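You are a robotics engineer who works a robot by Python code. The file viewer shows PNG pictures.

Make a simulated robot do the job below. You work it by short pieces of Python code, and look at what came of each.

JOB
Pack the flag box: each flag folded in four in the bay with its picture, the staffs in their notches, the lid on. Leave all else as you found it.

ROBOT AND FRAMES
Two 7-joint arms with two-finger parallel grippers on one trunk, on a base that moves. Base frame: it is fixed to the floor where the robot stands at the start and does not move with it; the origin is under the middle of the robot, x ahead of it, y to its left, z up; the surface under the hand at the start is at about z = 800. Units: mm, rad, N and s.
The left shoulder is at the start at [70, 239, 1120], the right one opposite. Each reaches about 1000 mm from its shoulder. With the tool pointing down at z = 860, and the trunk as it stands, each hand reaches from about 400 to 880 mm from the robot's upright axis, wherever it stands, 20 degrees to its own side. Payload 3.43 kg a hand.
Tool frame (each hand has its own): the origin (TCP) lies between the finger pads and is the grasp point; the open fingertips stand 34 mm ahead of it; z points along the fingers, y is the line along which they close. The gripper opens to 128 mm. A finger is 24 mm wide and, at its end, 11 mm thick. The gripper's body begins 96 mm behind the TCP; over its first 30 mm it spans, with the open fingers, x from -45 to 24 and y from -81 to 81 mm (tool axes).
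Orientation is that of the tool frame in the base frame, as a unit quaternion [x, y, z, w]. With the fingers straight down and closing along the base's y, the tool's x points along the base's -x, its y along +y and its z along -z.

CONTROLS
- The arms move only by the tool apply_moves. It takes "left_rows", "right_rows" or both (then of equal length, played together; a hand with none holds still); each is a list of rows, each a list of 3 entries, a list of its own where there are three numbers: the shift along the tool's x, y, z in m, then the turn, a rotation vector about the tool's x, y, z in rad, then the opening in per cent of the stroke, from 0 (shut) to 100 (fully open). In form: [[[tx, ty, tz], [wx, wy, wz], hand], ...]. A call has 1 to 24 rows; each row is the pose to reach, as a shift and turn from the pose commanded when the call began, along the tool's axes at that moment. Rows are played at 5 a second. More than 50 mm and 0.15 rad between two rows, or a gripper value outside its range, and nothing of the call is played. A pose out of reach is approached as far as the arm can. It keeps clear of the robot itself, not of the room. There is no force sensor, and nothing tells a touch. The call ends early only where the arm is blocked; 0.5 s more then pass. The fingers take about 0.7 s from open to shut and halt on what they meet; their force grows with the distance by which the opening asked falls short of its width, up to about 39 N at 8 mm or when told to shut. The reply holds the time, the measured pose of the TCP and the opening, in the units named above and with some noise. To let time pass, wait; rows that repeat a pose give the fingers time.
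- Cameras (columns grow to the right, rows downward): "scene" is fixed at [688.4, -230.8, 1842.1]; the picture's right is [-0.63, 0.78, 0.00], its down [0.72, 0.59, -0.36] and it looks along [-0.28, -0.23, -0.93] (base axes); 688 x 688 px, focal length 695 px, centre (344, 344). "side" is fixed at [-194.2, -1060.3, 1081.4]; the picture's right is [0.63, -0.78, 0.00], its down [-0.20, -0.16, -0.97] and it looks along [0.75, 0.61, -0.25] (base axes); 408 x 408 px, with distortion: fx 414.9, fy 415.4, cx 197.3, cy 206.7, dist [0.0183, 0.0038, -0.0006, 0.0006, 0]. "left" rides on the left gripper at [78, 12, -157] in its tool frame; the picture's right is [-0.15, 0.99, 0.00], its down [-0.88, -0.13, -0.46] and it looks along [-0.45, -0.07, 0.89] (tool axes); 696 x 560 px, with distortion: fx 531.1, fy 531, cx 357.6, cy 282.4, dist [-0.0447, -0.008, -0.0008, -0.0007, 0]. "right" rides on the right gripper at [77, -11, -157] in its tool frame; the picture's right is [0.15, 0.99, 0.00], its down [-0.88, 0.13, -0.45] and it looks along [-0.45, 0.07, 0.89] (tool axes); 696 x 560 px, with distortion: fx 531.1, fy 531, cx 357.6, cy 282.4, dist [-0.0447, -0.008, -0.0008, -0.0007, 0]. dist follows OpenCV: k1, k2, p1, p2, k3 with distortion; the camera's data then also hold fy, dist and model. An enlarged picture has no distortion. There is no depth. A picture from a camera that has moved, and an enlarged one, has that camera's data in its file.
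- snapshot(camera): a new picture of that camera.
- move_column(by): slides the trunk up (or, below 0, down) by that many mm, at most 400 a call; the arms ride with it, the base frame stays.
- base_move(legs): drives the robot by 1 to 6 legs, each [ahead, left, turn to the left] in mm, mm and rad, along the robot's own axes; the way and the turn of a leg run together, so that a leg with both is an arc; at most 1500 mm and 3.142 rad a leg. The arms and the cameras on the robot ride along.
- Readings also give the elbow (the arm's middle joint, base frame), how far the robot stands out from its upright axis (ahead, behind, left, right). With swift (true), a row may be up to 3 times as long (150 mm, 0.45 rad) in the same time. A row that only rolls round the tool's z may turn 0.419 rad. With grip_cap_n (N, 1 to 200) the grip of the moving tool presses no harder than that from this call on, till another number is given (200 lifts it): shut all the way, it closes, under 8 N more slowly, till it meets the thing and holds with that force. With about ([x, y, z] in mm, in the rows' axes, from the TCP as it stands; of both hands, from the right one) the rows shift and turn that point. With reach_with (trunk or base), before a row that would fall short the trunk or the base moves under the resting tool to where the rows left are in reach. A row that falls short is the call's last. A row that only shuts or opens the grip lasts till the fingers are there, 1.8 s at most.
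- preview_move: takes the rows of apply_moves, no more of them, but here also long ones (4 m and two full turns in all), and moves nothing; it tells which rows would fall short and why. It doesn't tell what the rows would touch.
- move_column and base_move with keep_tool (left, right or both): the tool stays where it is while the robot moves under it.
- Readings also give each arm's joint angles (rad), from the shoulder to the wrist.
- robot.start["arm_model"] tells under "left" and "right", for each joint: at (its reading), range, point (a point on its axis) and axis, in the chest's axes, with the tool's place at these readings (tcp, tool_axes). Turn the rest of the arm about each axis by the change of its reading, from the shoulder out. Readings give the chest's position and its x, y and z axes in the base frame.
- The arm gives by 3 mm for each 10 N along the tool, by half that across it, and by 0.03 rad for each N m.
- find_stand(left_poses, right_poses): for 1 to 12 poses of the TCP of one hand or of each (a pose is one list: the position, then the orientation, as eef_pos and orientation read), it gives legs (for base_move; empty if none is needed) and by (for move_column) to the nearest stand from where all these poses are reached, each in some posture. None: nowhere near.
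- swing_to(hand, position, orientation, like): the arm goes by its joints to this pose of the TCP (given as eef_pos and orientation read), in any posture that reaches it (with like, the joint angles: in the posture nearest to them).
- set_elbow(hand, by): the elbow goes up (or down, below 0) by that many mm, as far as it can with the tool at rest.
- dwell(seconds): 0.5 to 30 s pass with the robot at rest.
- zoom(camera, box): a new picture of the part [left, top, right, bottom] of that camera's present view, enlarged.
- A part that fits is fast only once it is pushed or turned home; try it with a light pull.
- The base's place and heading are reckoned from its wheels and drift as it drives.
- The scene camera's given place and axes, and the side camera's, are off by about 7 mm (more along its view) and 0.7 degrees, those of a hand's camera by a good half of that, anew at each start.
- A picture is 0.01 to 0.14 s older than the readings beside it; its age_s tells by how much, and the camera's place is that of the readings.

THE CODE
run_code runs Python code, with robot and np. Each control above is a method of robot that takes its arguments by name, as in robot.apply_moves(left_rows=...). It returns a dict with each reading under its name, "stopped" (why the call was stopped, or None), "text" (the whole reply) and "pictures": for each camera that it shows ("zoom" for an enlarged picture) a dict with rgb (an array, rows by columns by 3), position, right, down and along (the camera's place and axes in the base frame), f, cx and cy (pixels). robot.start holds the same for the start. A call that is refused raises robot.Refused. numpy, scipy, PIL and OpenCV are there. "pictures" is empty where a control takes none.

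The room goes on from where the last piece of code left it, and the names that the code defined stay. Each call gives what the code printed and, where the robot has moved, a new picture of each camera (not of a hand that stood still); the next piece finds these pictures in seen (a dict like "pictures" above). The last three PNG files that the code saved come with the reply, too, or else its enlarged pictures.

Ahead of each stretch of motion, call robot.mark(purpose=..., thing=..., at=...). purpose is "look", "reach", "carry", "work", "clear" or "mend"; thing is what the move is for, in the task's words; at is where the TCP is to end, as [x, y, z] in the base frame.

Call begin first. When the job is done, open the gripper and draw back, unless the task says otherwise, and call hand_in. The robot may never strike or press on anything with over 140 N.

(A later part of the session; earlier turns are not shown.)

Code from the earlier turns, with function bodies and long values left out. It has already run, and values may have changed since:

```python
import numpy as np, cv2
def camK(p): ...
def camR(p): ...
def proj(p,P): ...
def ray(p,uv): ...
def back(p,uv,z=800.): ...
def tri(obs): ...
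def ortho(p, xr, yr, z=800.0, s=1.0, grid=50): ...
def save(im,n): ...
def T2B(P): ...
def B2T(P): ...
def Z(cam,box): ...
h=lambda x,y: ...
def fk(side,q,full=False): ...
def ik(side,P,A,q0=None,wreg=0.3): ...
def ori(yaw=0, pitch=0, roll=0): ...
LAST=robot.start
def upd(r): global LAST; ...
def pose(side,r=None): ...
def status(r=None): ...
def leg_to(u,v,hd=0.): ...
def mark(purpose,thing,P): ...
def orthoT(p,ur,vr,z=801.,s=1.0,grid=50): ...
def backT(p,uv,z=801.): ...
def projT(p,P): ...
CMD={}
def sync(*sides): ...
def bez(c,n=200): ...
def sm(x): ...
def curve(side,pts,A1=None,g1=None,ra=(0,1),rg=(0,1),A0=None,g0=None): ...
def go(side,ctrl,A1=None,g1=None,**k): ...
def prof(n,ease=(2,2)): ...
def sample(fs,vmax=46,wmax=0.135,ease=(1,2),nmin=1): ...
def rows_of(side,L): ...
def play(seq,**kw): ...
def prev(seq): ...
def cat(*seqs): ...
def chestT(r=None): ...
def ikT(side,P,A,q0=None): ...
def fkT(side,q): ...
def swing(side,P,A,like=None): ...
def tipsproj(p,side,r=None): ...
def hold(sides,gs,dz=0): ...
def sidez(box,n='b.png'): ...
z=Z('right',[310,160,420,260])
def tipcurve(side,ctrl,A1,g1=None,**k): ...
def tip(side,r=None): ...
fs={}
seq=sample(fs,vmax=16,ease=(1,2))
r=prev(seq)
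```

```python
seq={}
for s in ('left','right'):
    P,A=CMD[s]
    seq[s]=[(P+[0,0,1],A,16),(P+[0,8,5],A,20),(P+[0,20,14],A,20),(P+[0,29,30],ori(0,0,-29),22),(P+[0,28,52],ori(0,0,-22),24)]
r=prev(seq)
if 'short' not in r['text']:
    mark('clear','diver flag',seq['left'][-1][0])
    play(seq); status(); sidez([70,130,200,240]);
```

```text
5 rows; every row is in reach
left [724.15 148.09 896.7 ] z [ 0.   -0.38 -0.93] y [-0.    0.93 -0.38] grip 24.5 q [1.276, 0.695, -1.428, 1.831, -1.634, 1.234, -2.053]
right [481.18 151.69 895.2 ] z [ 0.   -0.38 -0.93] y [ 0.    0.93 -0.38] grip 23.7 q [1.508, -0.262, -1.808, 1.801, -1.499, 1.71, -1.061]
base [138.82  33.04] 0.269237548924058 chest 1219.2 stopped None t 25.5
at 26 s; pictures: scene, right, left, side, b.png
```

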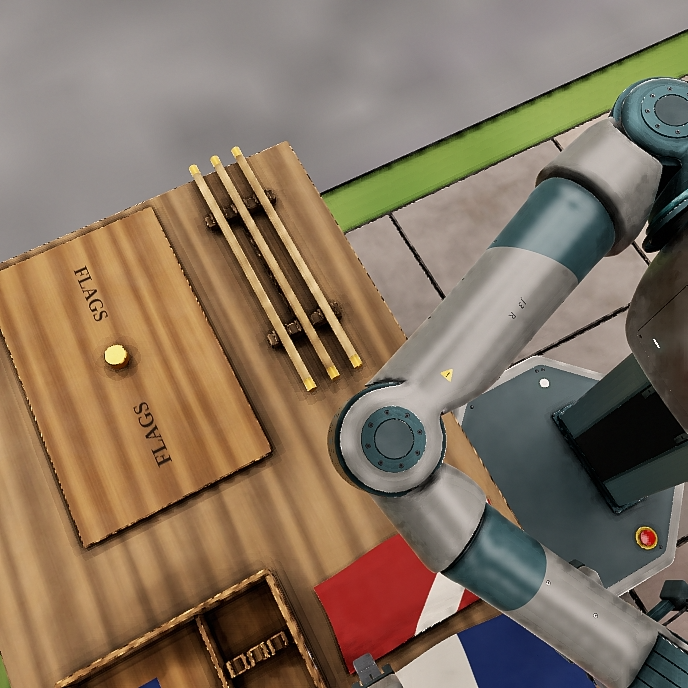

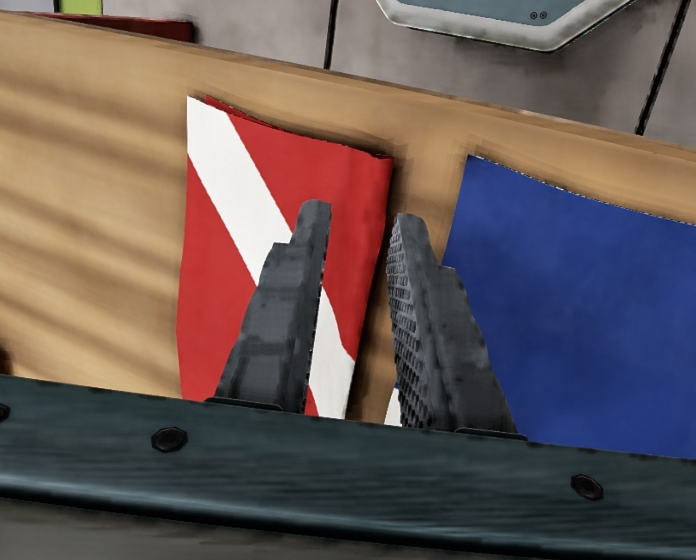

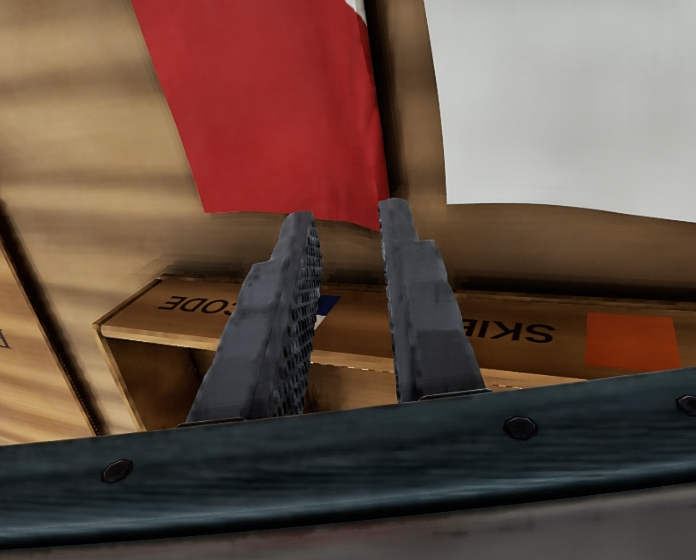

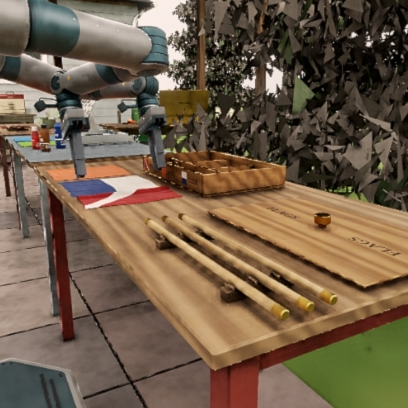

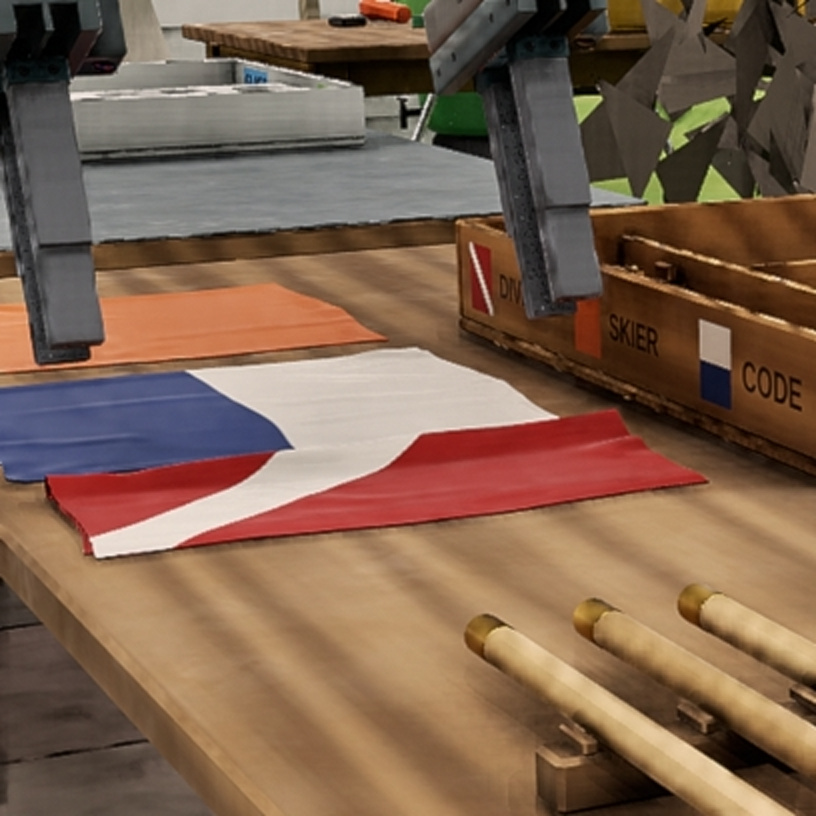

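```python
S3=dict(seen)
a=orthoT(S3['right'],(430,780),(-40,200),z=803,s=2.2); b=orthoT(S3['left'],(430,780),(-40,200),z=803,s=2.2)
save(np.hstack([a,b]),'a.png')
sidez([72,180,112,220],'b.png')
z=Z('right',[170,60,420,220]); save(z['rgb'],'c.png')
```

```text
at 26 s; pictures: a.png, b.png, c.png
```

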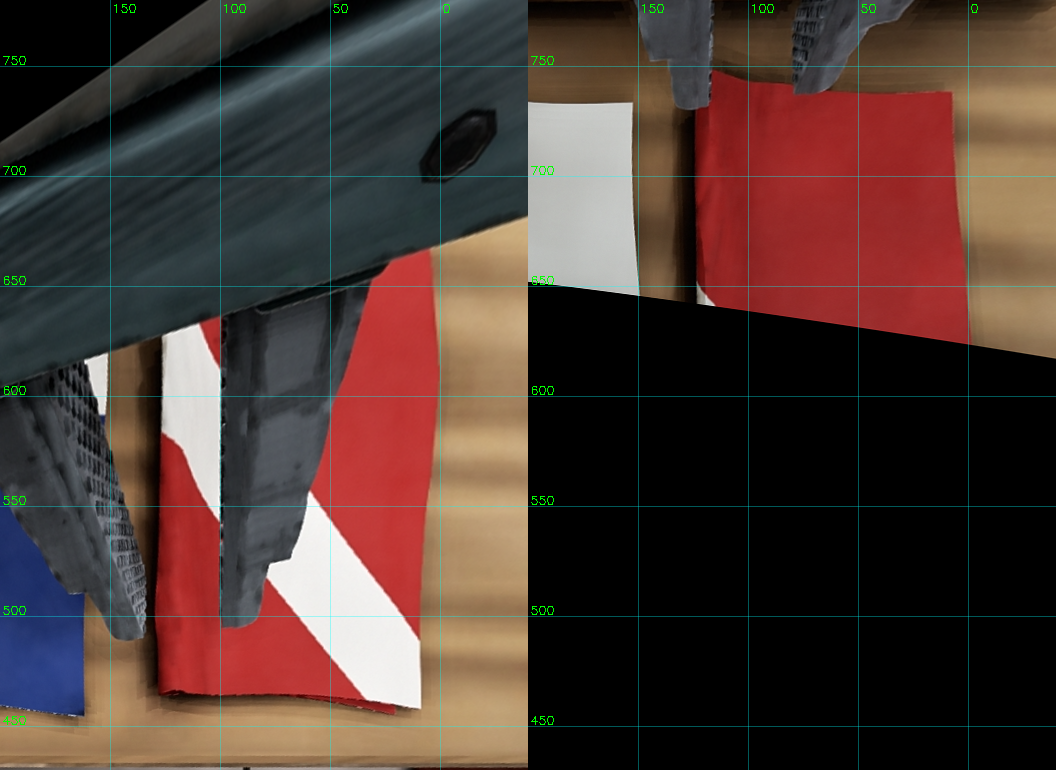

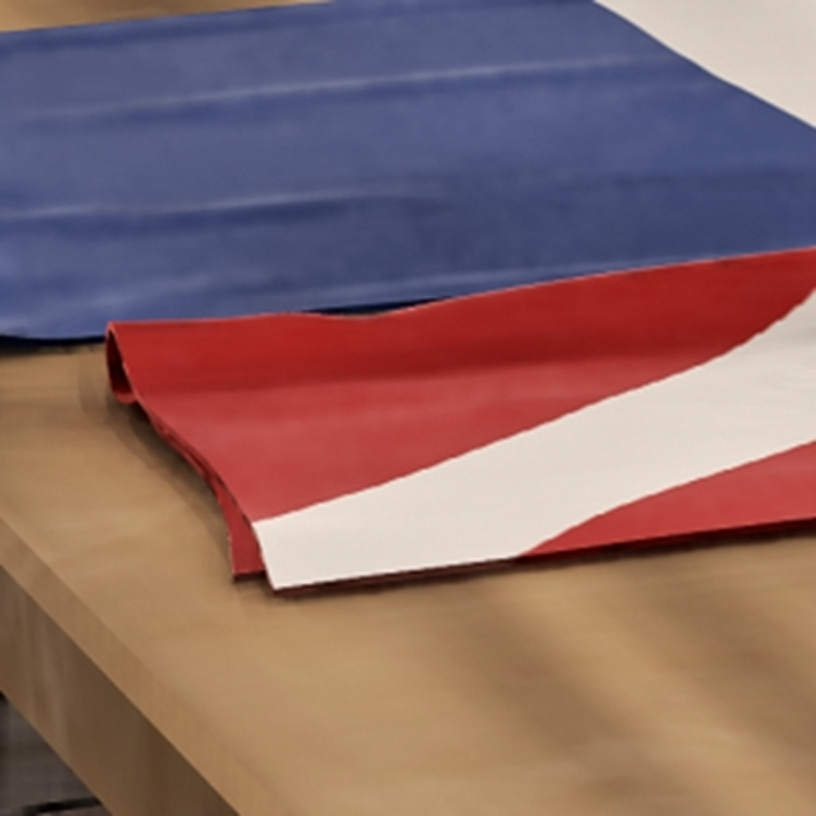

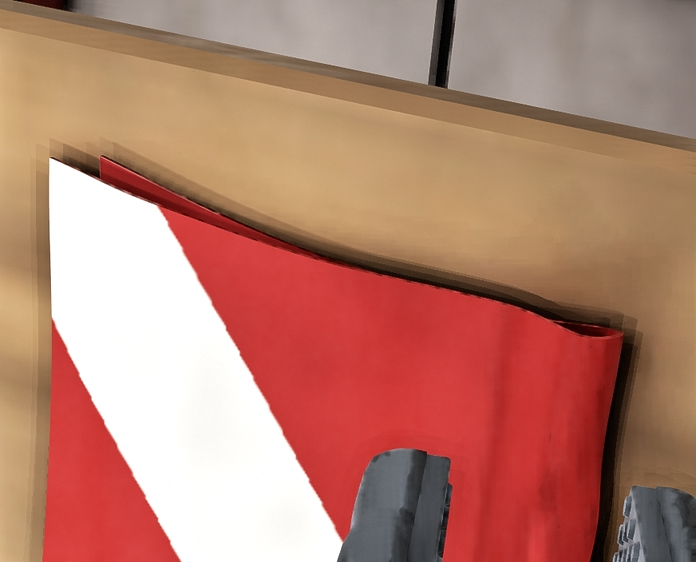

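```python
def segd(a,b,c,d):
    t=np.linspace(0,1,15)[:,None]; X=a+(b-a)*t; Y=c+(d-c)*t
    return np.min(np.linalg.norm(X[:,None]-Y[None],axis=2))
def caps(side,q):
    P,A,p=fkT(side,q); T=lambda *v:P+A@np.array(v,float)
    return [(p[1],p[3],60),(p[3],p[5],50),(p[5],T(0,0,-150),52),(T(-10,-60,-120),T(-10,60,-120),42),(T(0,0,-96),T(0,0,34),35),(T(40,0,-175),T(85,0,-160),25)]
def clear(seq,verbose=True):
    q={s:np.array(LAST[s+'_joint angles']) for s in ('left','right')}; n=len(next(iter(seq.values()))); out=[]
    for i in range(n):
        es=[]
        for s in seq:
            q[s],e=ikT(s,seq[s][i][0],seq[s][i][1],q[s]); es.append(e)
        d=min(segd(a,b,c,e)-r1-r2 for a,b,r1 in caps('left',q['left']) for c,e,r2 in caps('right',q['right']))
        out.append((round(d),round(max(es))))
    if verbose: print('clearance,ik err',out); print(q)
    return out
def delay(f,a,b=1.0):
    return lambda s:f(float(np.clip((s-a)/(b-a),0,1)))
sync()
def mix(fp,fa):
    return lambda s:(fp(s)[0],fa(s)[1],fa(s)[2])
fl=go('left',[[735,130,945],[640,75,935],[600,70,885]],ori(90),64)
seq=sample({'left':mix(lambda s:fl(s**1.7),fl),'right':delay(go('right',[[480,100,960],[520,-80,1000],[570,-210,1000]],ori(),56,ra=(0,0.6)),0,0.9)},ease=(1,2))
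clear(seq); r=prev(seq)
```

```text
clearance,ik err [(79, 0), (76, 0), (70, 0), (64, 0), (59, 0), (55, 0), (54, 0), (53, 0), (56, 0), (63, 0), (76, 0), (89, 0), (88, 0), (89, 0)]
{'left': array([ 1.28,  0.39, -1.51,  2.07, -1.84,  1.66,  0.09]), 'right': array([ 1.62,  0.96, -1.58,  2.36, -1.53,  1.57, -1.75])}
14 rows; every row is in reach
at 26 s; pictures: scene, side
```

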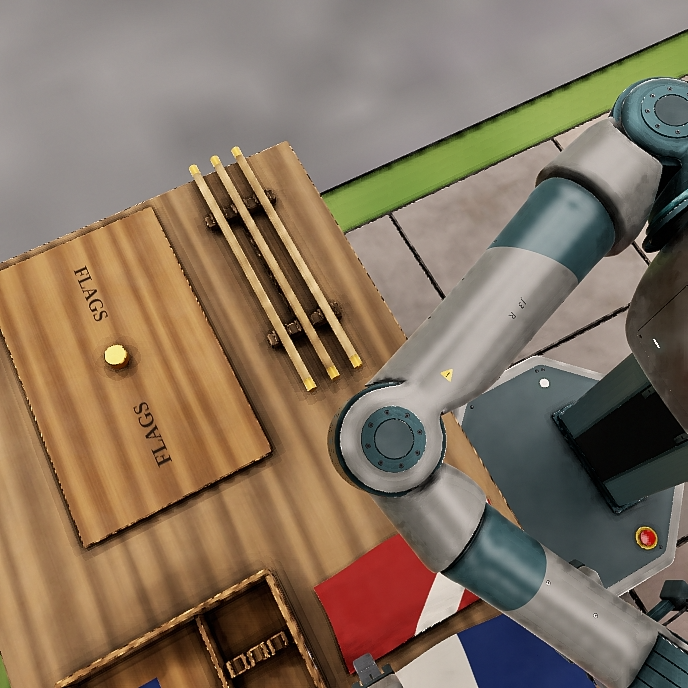

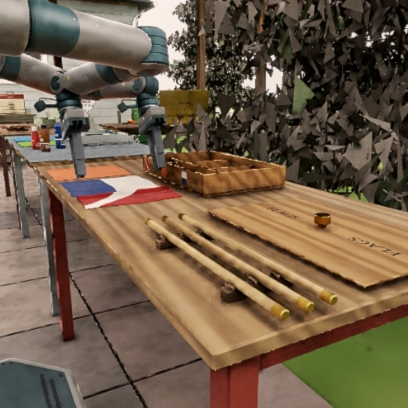

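```python
mark('reach','diver flag',[600,70,834])
play(seq); status()
S4=dict(seen)
p=robot.snapshot(camera='left')['pictures']['left']
save(orthoT(p,(430,780),(-40,200),z=803,s=2.2),'a.png')
```

```text
left [596.06  67.98 883.8 ] z [ 0.  0. -1.] y [-1.  0.  0.] grip 64.2 q [1.276, 0.393, -1.527, 2.086, -1.845, 1.642, 0.098]
right [ 572.45 -210.56  999.3 ] z [ 0.  0. -1.] y [-0.  1.  0.] grip 55.6 q [1.611, 0.955, -1.574, 2.361, -1.536, 1.576, -1.738]
base [138.82  33.04] 0.269237548924058 chest 1223.9 stopped None t 29.9
at 30 s; pictures: scene, right, left, side, a.png
```

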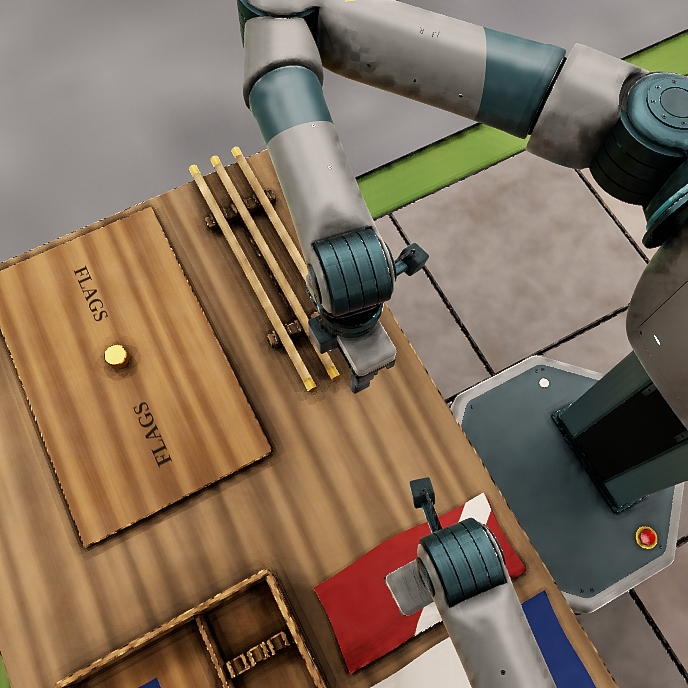

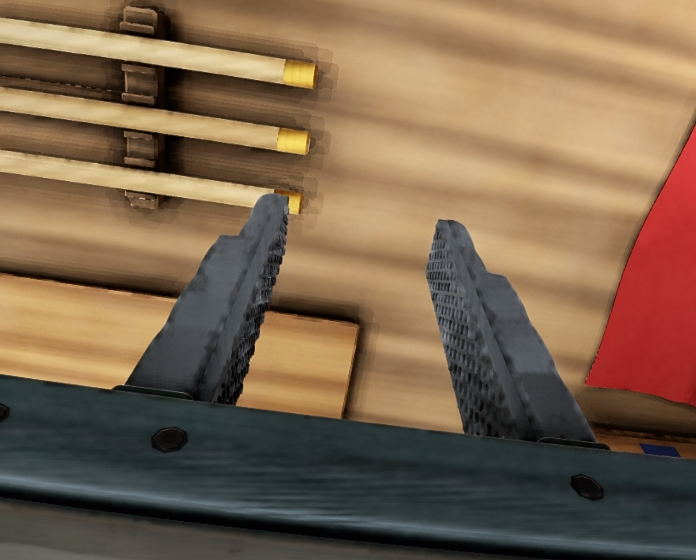

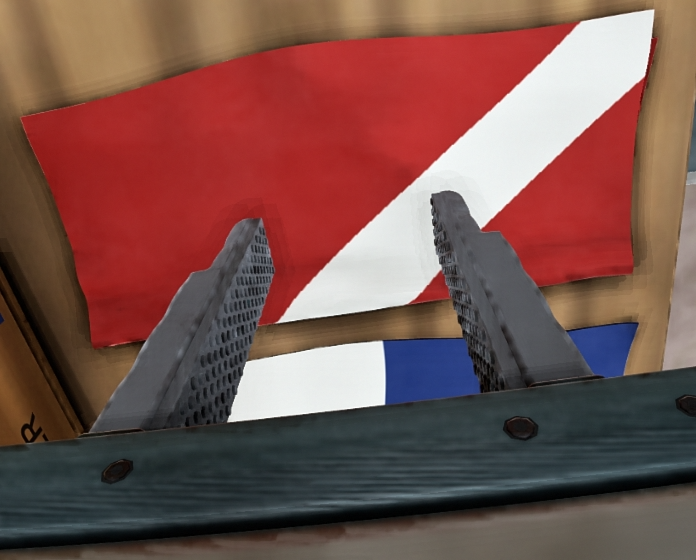

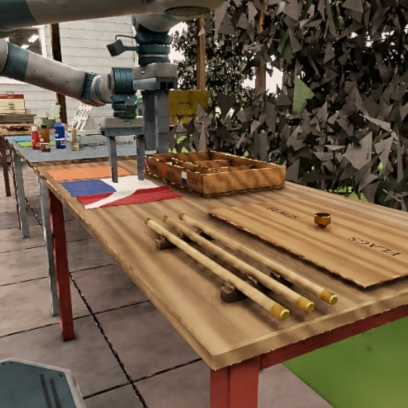

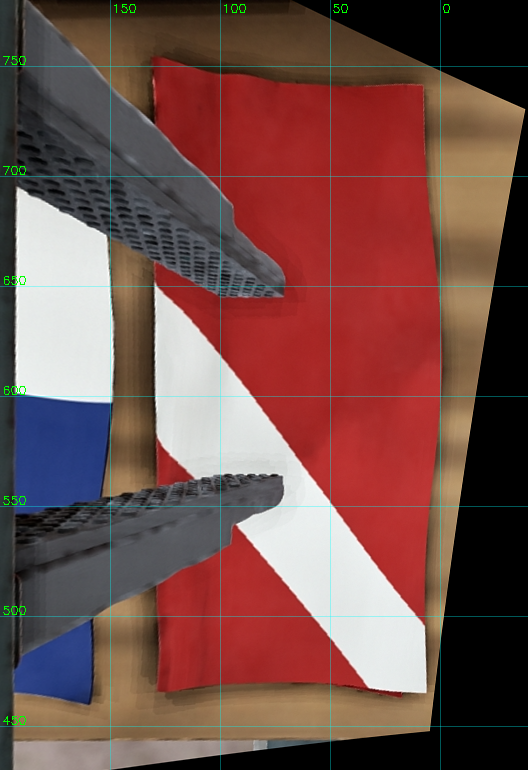

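```python
sync('left')
P=np.array([602,68,833.5])
seq=sample({'left':go('left',[[602,68,860],P],ori(90),64)},vmax=20,ease=(0,3))
play(seq); status()
mark('work','diver flag',P)
play(hold(('left',),[52,40,28,16,6,0])); status(); sidez([75,150,195,235]);
z=Z('left',[230,20,470,260]); save(z['rgb'],'c.png')
```

```text
left [604.6   67.73 834.6 ] z [ 0.  0. -1.] y [-1. -0. -0.] grip 64.2 q [1.21, 0.391, -1.574, 2.016, -1.934, 1.588, 0.052]
right [ 571.95 -210.66  999.5 ] z [ 0.  0. -1.] y [-0.  1.  0.] grip 55.6 q [1.609, 0.955, -1.574, 2.361, -1.536, 1.576, -1.738]
base [138.82  33.04] 0.269237548924058 chest 1224.7 stopped None t 31.3
left [604.64  67.64 834.7 ] z [ 0. -0. -1.] y [-1. -0. -0.] grip 3.4 q [1.208, 0.394, -1.574, 2.019, -1.937, 1.587, 0.054]
right [ 572.27 -210.64  999.3 ] z [ 0.  0. -1.] y [-0.  1.  0.] grip 55.6 q [1.609, 0.955, -1.574, 2.36, -1.536, 1.576, -1.738]
base [138.82  33.04] 0.269237548924058 chest 1224.6 stopped None t 39.1
at 39 s; pictures: scene, left, side, b.png, c.png
```

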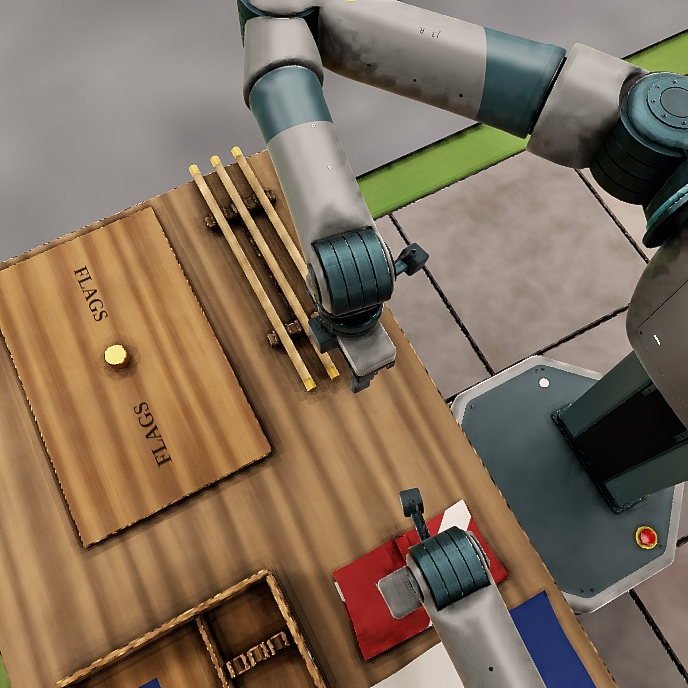

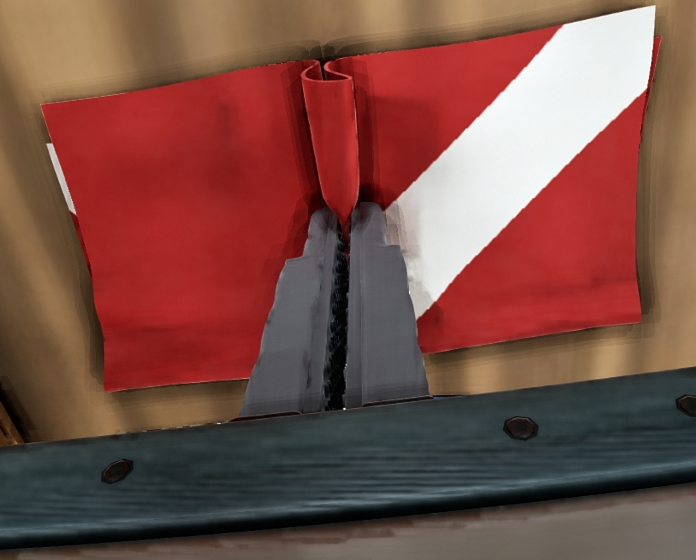

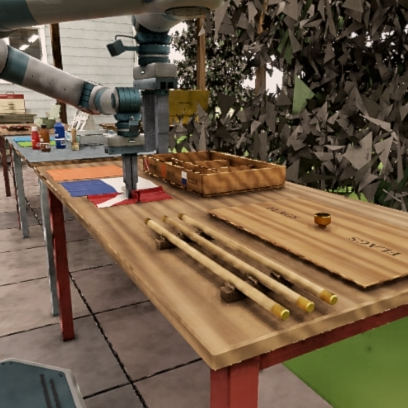

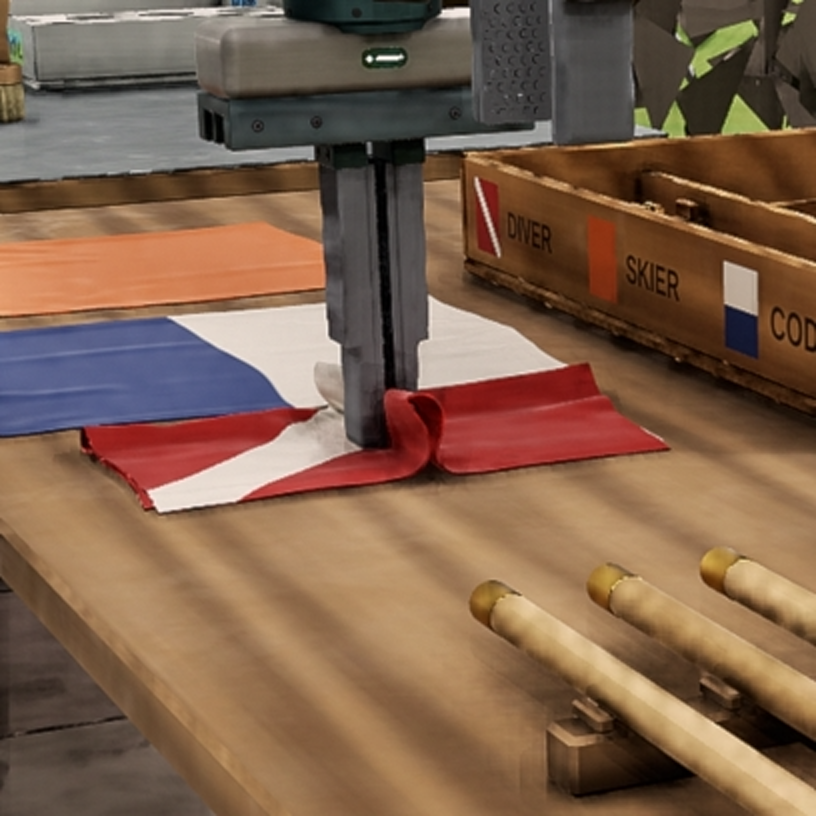

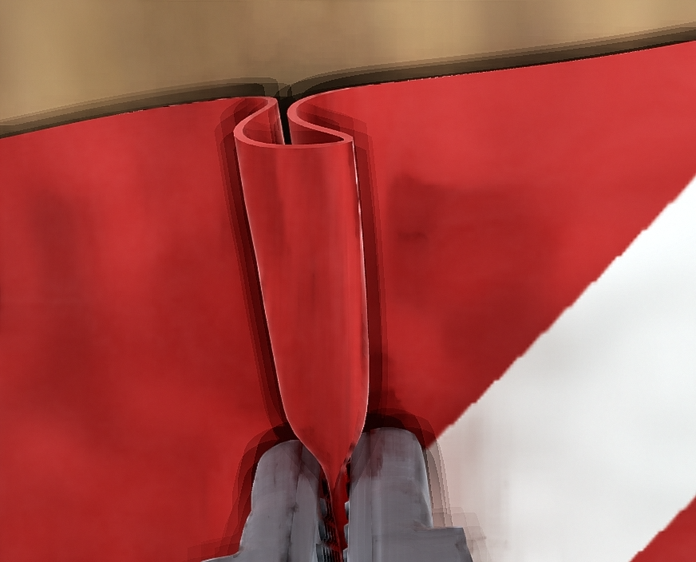

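```python
mark('carry','diver flag',[604,72,985])
seq=sample({'left':go('left',[[602,68,920],[606,76,985]])},vmax=28,ease=(2,2))
play(seq); status(); sidez([75,105,205,225]);
z=Z('left',[200,0,500,280]); save(z['rgb'],'c.png')
```

```text
left [607.55  75.77 987.6 ] z [-0. -0. -1.] y [-1. -0.  0.] grip 3.4 q [1.422, 0.401, -1.393, 2.107, -1.632, 1.742, 0.117]
right [ 572.4  -210.69  999.3 ] z [ 0.  0. -1.] y [-0.  1.  0.] grip 55.6 q [1.611, 0.955, -1.574, 2.361, -1.536, 1.576, -1.738]
base [138.82  33.04] 0.269237548924058 chest 1223.6 stopped None t 41.3
at 42 s; pictures: scene, left, side, b.png, c.png
```

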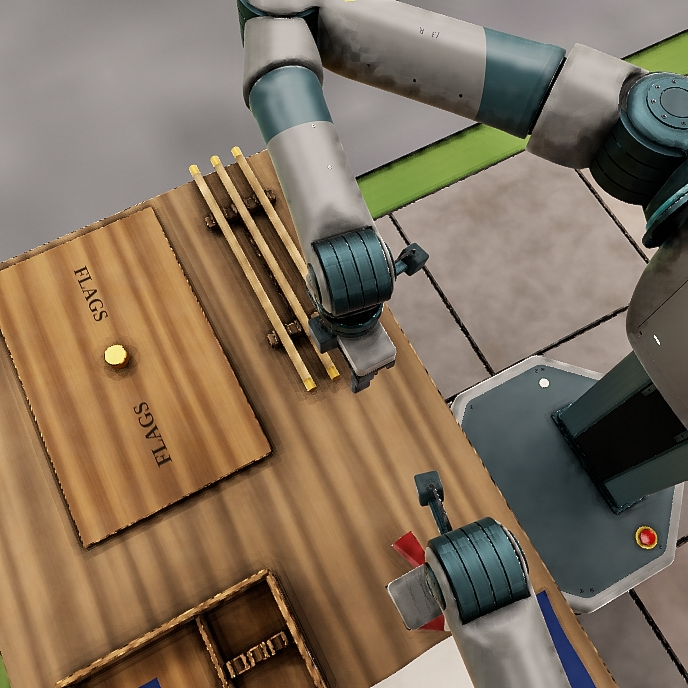

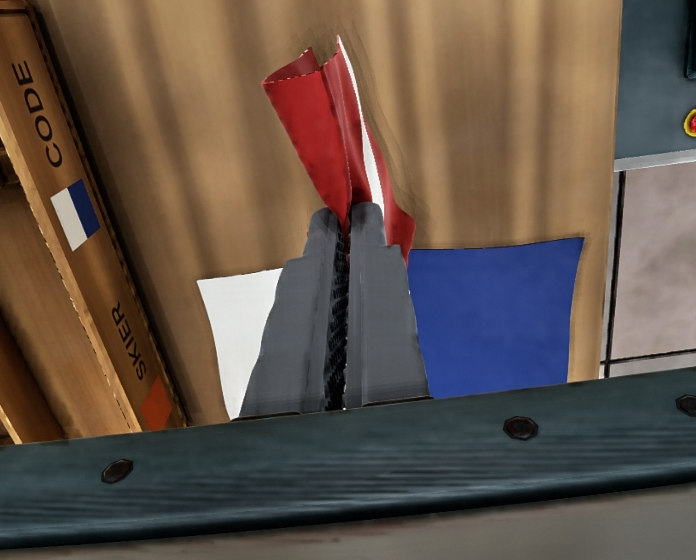

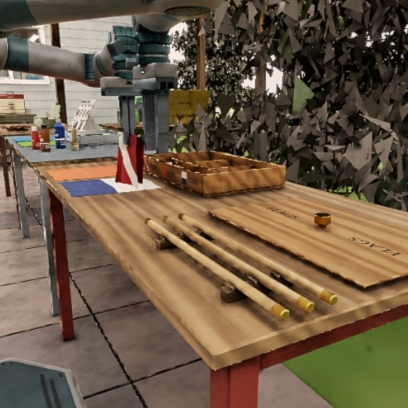

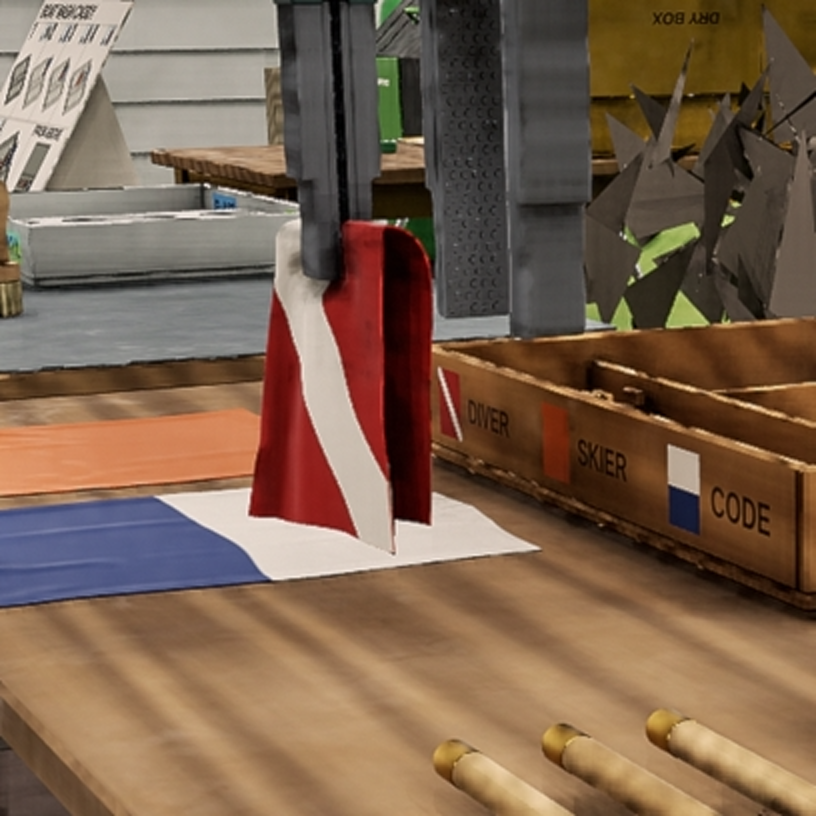

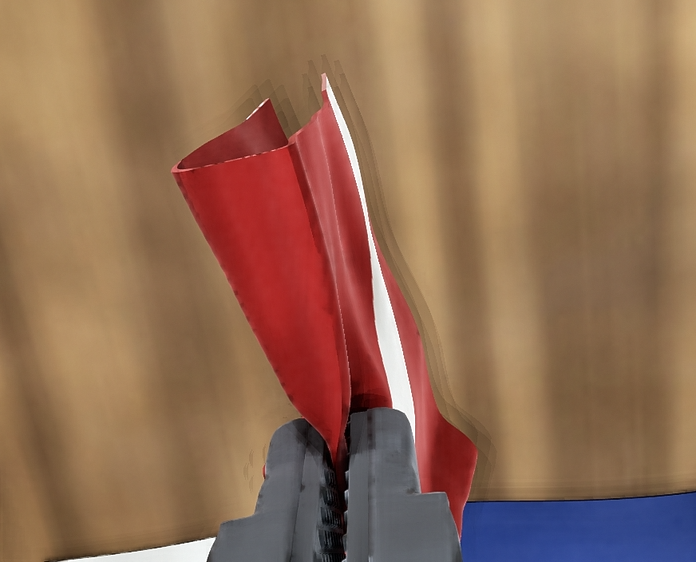

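```python
zs=Z('side',[75,105,205,225]); zl=Z('left',[200,0,500,280])
t=tip('left'); print('tip',t)
for n,a,b in [('white corner',(395,553),(324,73)),('far corner',(432,524),(267,98)),('fold side',(249,516),(476,448)),('ridge free end',(410,228),(230,160))]:
    X,r=tri([(zs,h(*a)),(zl,b)]); print(n,B2T(X)-t,np.array(r))
def ikS(side,tipP,A,base,q0=None,cz=1222):
    P=np.array(tipP,float)-34*A[:,2]
    return ik(side,P-np.array([base[0],base[1],cz]),A,q0)
for base in [(180,280),(190,280),(180,150)]:
    print(base)
    for tp,A in [((1015,345,1000),ori(90,30)),((1020,345,925),ori(90,30)),((1020,345,925),ori(90,35)),((935,345,822),ori(90,30))]:
        print(' L',tp,*ikS('left',tp,A,base,LAST['left_joint angles']))
    if base[1]>200:
        for tp,A in [((480,269,800),ori()),((480,269,906),ori()),((480,169,816),ori(0,0,35))]:
            print(' Lnear',tp,*ikS('left',tp,A,base,[1.3,.3,-1.6,2.3,-1.8,1.6,-1]))
```

```text
tip [607.51  75.71 953.6 ]
white corner [   4.33  -70.77 -112.03] [2.87 2.87]
far corner [  21.    -68.09 -101.51] [4.74 4.74]
fold side [ -25.88   38.56 -111.46] [2.03 2.03]
ridge free end [ 16.28 -65.82  27.33] [4.82 4.82]
(180, 280)
 L (1015, 345, 1000) [ 1.57  0.28 -1.54  1.26 -2.03  1.32 -0.54] 0.000691225374845703
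 L (1020, 345, 925) [ 1.48  0.26 -1.59  1.22 -2.09  1.22 -0.51] 0.0007127042033280405
 L (1020, 345, 925) [ 1.47  0.29 -1.62  1.31 -2.2   1.19 -0.41] 0.0005666982184230981
 L (935, 345, 822) [ 1.33  0.35 -1.66  1.51 -2.3   1.23 -0.25] 0.0004025395367913998
 Lnear (480, 269, 800) [ 1.2   0.18 -1.77  2.32 -2.01  1.63 -0.98] 0.00014012328922699636
 Lnear (480, 269, 906) [ 1.38  0.14 -1.58  2.4  -1.72  1.68 -0.88] 0.0001306207323511752
 Lnear (480, 169, 816) [ 1.23 -0.37 -1.83  1.61 -1.6   1.98 -1.05] 10.517855482277808
(190, 280)
 L (1015, 345, 1000) [ 1.56  0.29 -1.53  1.31 -2.04  1.34 -0.51] 0.0006269180312678798
 L (1020, 345, 925) [ 1.48  0.28 -1.59  1.27 -2.1   1.24 -0.48] 0.0006434999227678373
 L (1020, 345, 925) [ 1.47  0.31 -1.61  1.36 -2.21  1.21 -0.38] 0.0005176210230991092
 L (935, 345, 822) [ 1.33  0.36 -1.66  1.55 -2.31  1.24 -0.22] 0.0003845423005010881
 Lnear (480, 269, 800) [ 1.19  0.16 -1.77  2.33 -2.02  1.64 -0.95] 0.0001603086327675172
 Lnear (480, 269, 906) [ 1.38  0.12 -1.58  2.42 -1.72  1.69 -0.85] 0.00015690797445706394
 Lnear (480, 169, 816) [ 1.22 -0.37 -1.83  1.64 -1.6   1.98 -1.02] 12.861474995431834
(180, 150)
 L (1015, 345, 1000) [ 1.54  0.52 -1.49  1.37 -2.01  1.29 -0.67] 0.0006255852215359649
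 L (1020, 345, 925) [ 1.45  0.51 -1.55  1.34 -2.07  1.18 -0.65] 0.0006448459725480376
 L (1020, 345, 925) [ 1.44  0.54 -1.57  1.42 -2.18  1.13 -0.55] 0.0005372606970866933
 L (935, 345, 822) [ 1.31  0.61 -1.62  1.61 -2.29  1.15 -0.39] 0.000428781179783275
at 42 s; pictures: 070_zoom.png, 071_zoom.png
```

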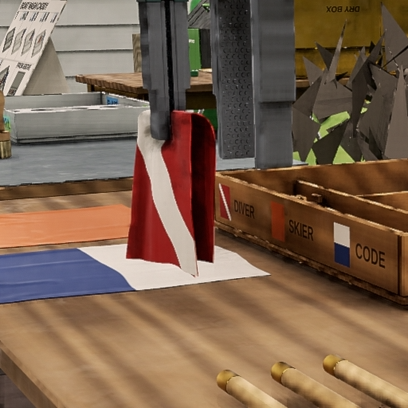

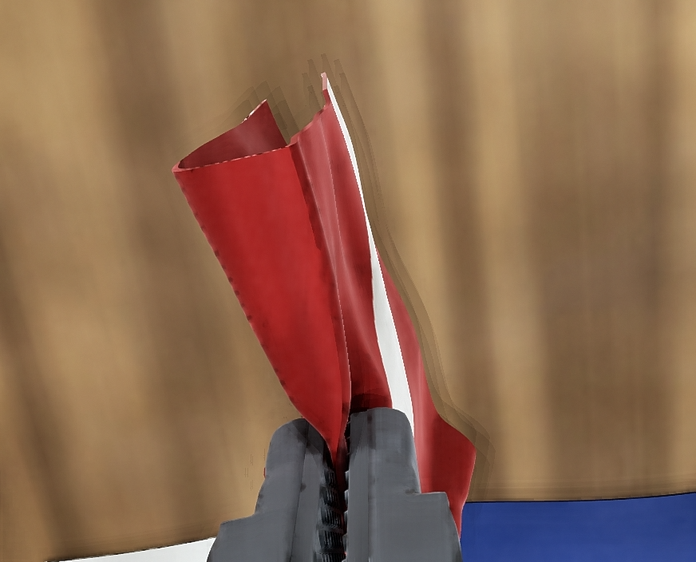

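```python
mark('carry','diver flag',[990,352,1030])
upd(robot.base_move(legs=[leg_to(145,236)])); status(); sync()
seq=sample({'left':tipcurve('left',[[670,295,1020],[860,345,1020],[1000,352,1003]],ori(90,25),ra=(0.3,1))},vmax=38,ease=(2,3))
r=prev(seq)
if 'short' not in r['text']:
    play(seq); status(); print(tip('left')); sidez([130,95,260,205]);
```

```text
left [613.17 269.68 987.1 ] z [-0.  0. -1.] y [-1. -0.  0.] grip 3.4 q [1.421, 0.401, -1.393, 2.107, -1.632, 1.74, 0.119]
right [ 577.3   -16.86 1000.3 ] z [-0. -0. -1.] y [-0.  1. -0.] grip 55.6 q [1.611, 0.955, -1.574, 2.361, -1.536, 1.576, -1.738]
base [142.26 229.08] 0.09735021038481084 chest 1224.8 stopped None t 44.4
14 rows; every row is in reach
left [ 984.47  352.69 1034.6 ] z [ 0.42 -0.   -0.91] y [-0.91  0.   -0.42] grip 3.4 q [1.545, 0.335, -1.447, 1.161, -1.962, 1.363, -0.731]
right [ 577.24  -16.45 1000.4 ] z [-0. -0. -1.] y [-0.  1. -0.] grip 55.6 q [1.604, 0.955, -1.578, 2.363, -1.545, 1.573, -1.737]
base [142.26 229.08] 0.09735021038481084 chest 1227.1 stopped None t 47.8
[ 998.88  352.63 1003.81]
at 48 s; pictures: scene, right, left, side, b.png
```

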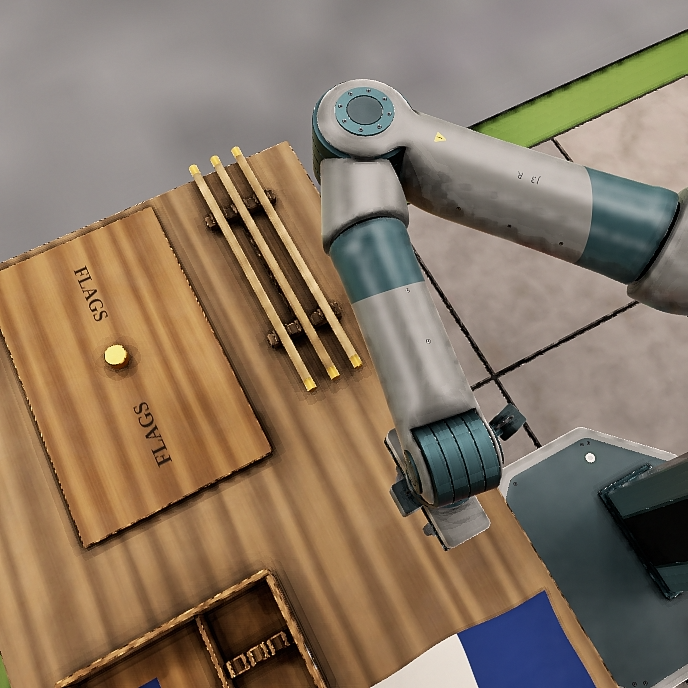

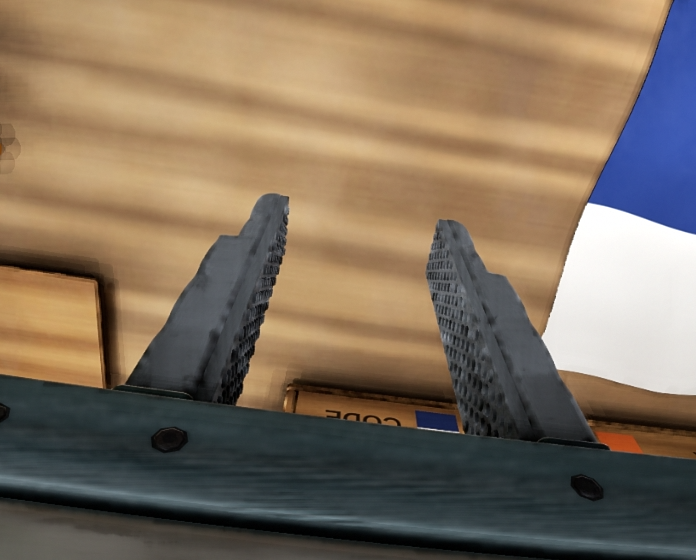

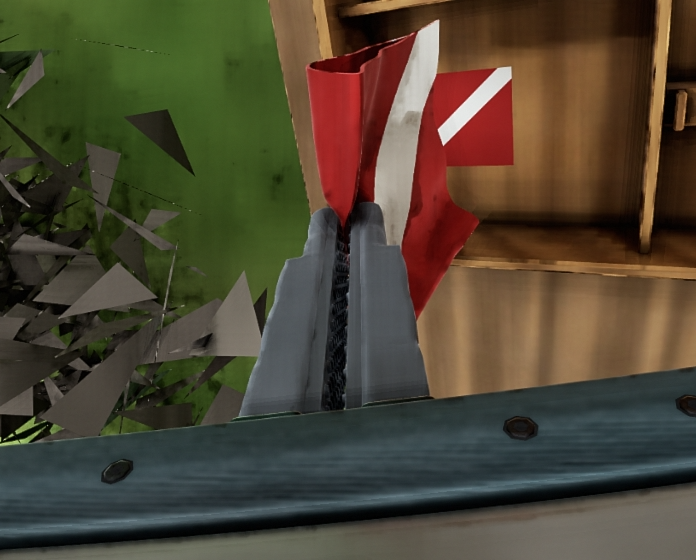

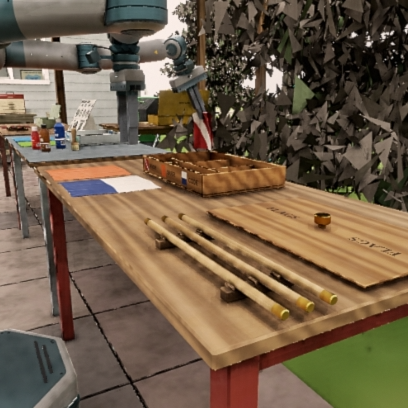

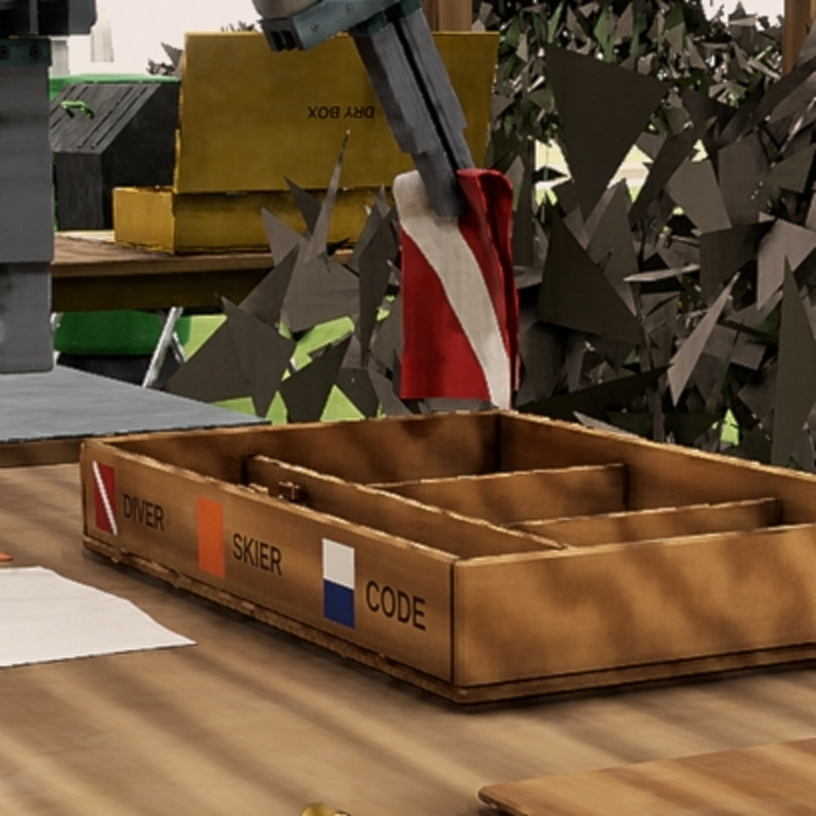

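```python
S5=dict(seen)
a=orthoT(S5['left'],(820,1120),(240,460),z=858,s=2.4); b=orthoT(S5['left'],(820,1120),(240,460),z=808,s=2.4)
save(np.hstack([a,b]),'a.png')
zs=Z('side',[130,95,260,205])
t=tip('left')
for n,a,b in [('white corner',(511,410),(439,20)),('fold side',(402,398),(479,219)),('ridge free end',(500,176),(320,68))]:
    X,r=tri([(zs,h(*a)),(S5['left'],b)]); print(n,B2T(X),B2T(X)-t,np.array(r))
print(backT(S5['left'],[(439,20),(479,219)],893))
```

```text
white corner [1002.33  280.57  891.22] [   3.45  -72.06 -112.59] [6.18 6.18]
fold side [987.07 387.01 889.48] [ -11.82   34.38 -114.33] [5.03 5.03]
ridge free end [ 997.51  285.51 1025.41] [ -1.37 -67.12  21.6 ] [5.62 5.62]
[[996.04 283.34 893.  ]
 [981.65 387.84 893.  ]]
at 49 s; pictures: a.png
```

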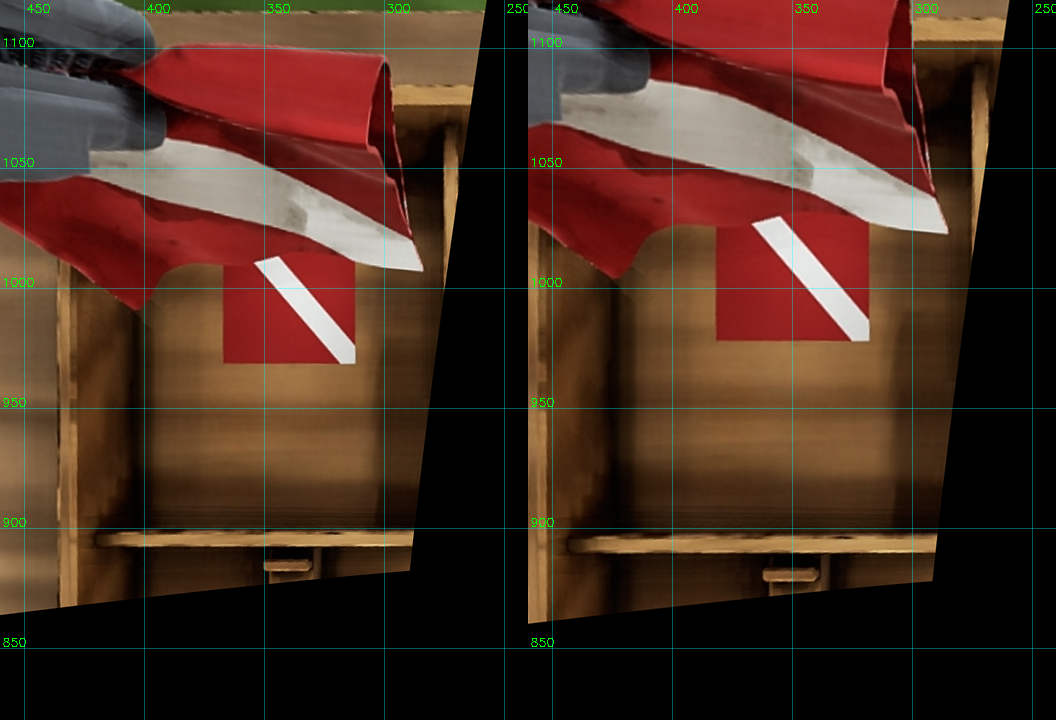

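```python
sync('left')
V=361
t0=tip('left')
path=np.vstack([bez([t0,[1035,V,1000],[1052,V,975],[1049,V,932]],60),bez([[1049,V,932],[1046,V,908],[1000,V,885],[942,V,833]],60)[1:]])
f=curve('left',path,ori(90,25))
def astip(f): 
    def F(s):
        P,A,g=f(s); return P-34*A[:,2],A,g
    return F
seq=sample({'left':astip(f)},vmax=17,ease=(1,2))
r=prev(seq)
if 'short' not in r['text']:
    mark('carry','diver flag',seq['left'][-1][0])
    play(seq); status(); print(tip('left')); sidez([140,120,240,200]);
```

```text
17 rows; every row is in reach
left [928.27 361.12 861.8 ] z [ 0.42 -0.   -0.91] y [-0.91  0.   -0.42] grip 3.4 q [1.318, 0.424, -1.546, 1.361, -2.162, 1.199, -0.527]
right [ 579.15  -15.33 1000.2 ] z [-0. -0. -1.] y [-0.  1. -0.] grip 55.6 q [1.604, 0.955, -1.578, 2.363, -1.545, 1.573, -1.737]
base [142.26 229.08] 0.09735021038481084 chest 1227.1 stopped None t 52.8
[942.68 361.06 831.01]
at 53 s; pictures: scene, left, side, b.png
```

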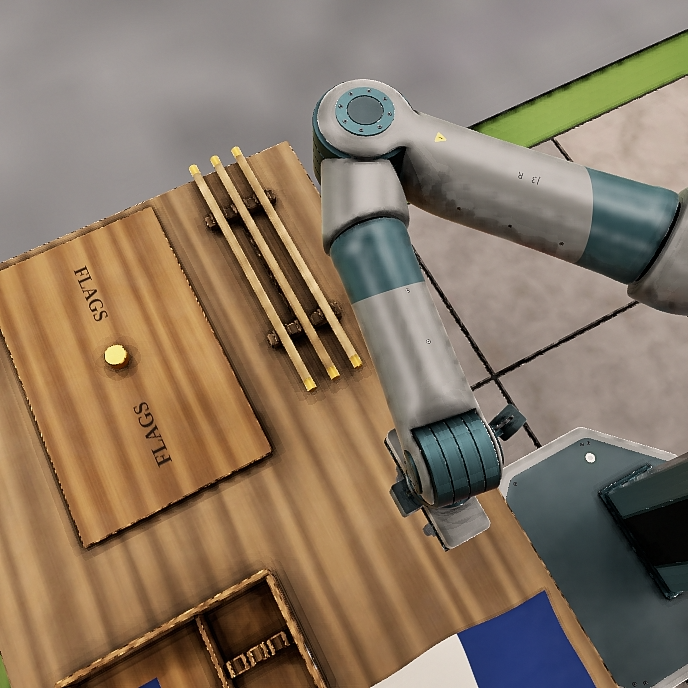

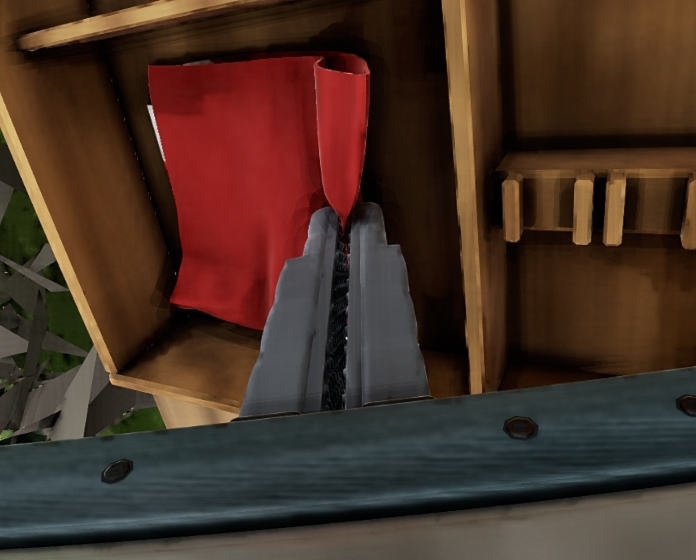

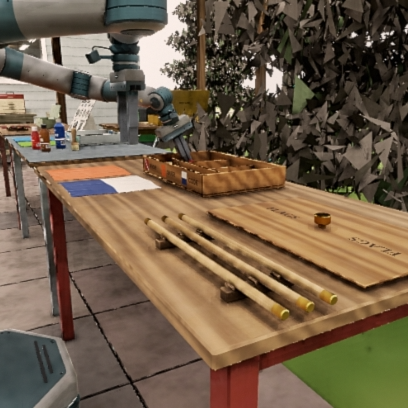

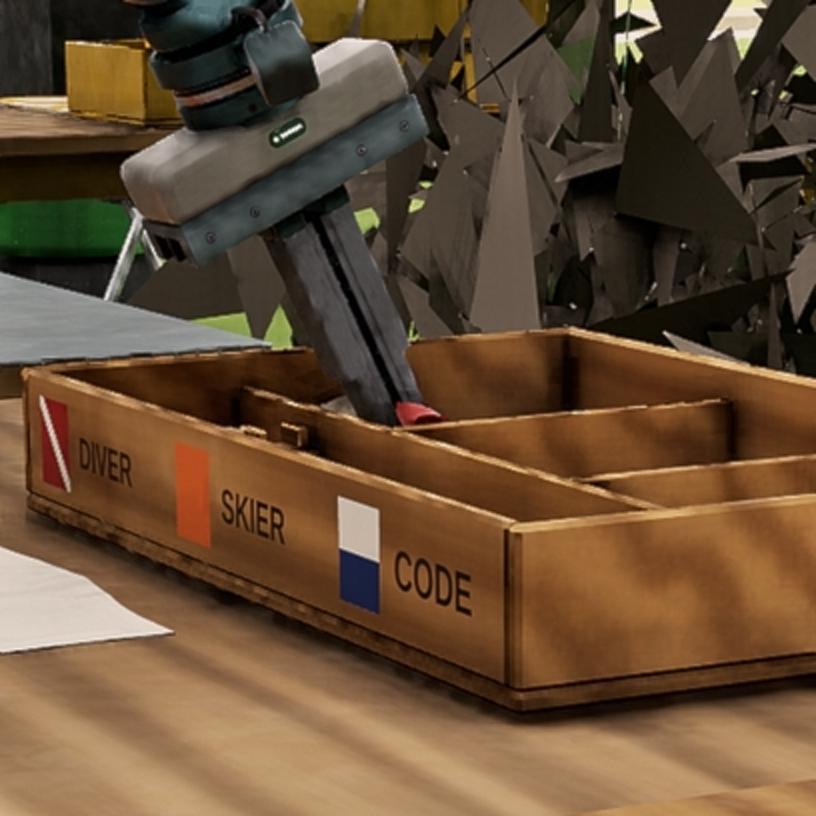

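```python
S6=dict(seen)
a=orthoT(S6['left'],(820,1120),(240,460),z=858,s=2.4); b=orthoT(S6['left'],(820,1120),(240,460),z=812,s=2.4)
save(np.hstack([a,b]),'a.png')
zn=Z('left',[480,120,696,293]); save(zn['rgb'],'c.png')
```

```text
at 53 s; pictures: a.png, c.png
```

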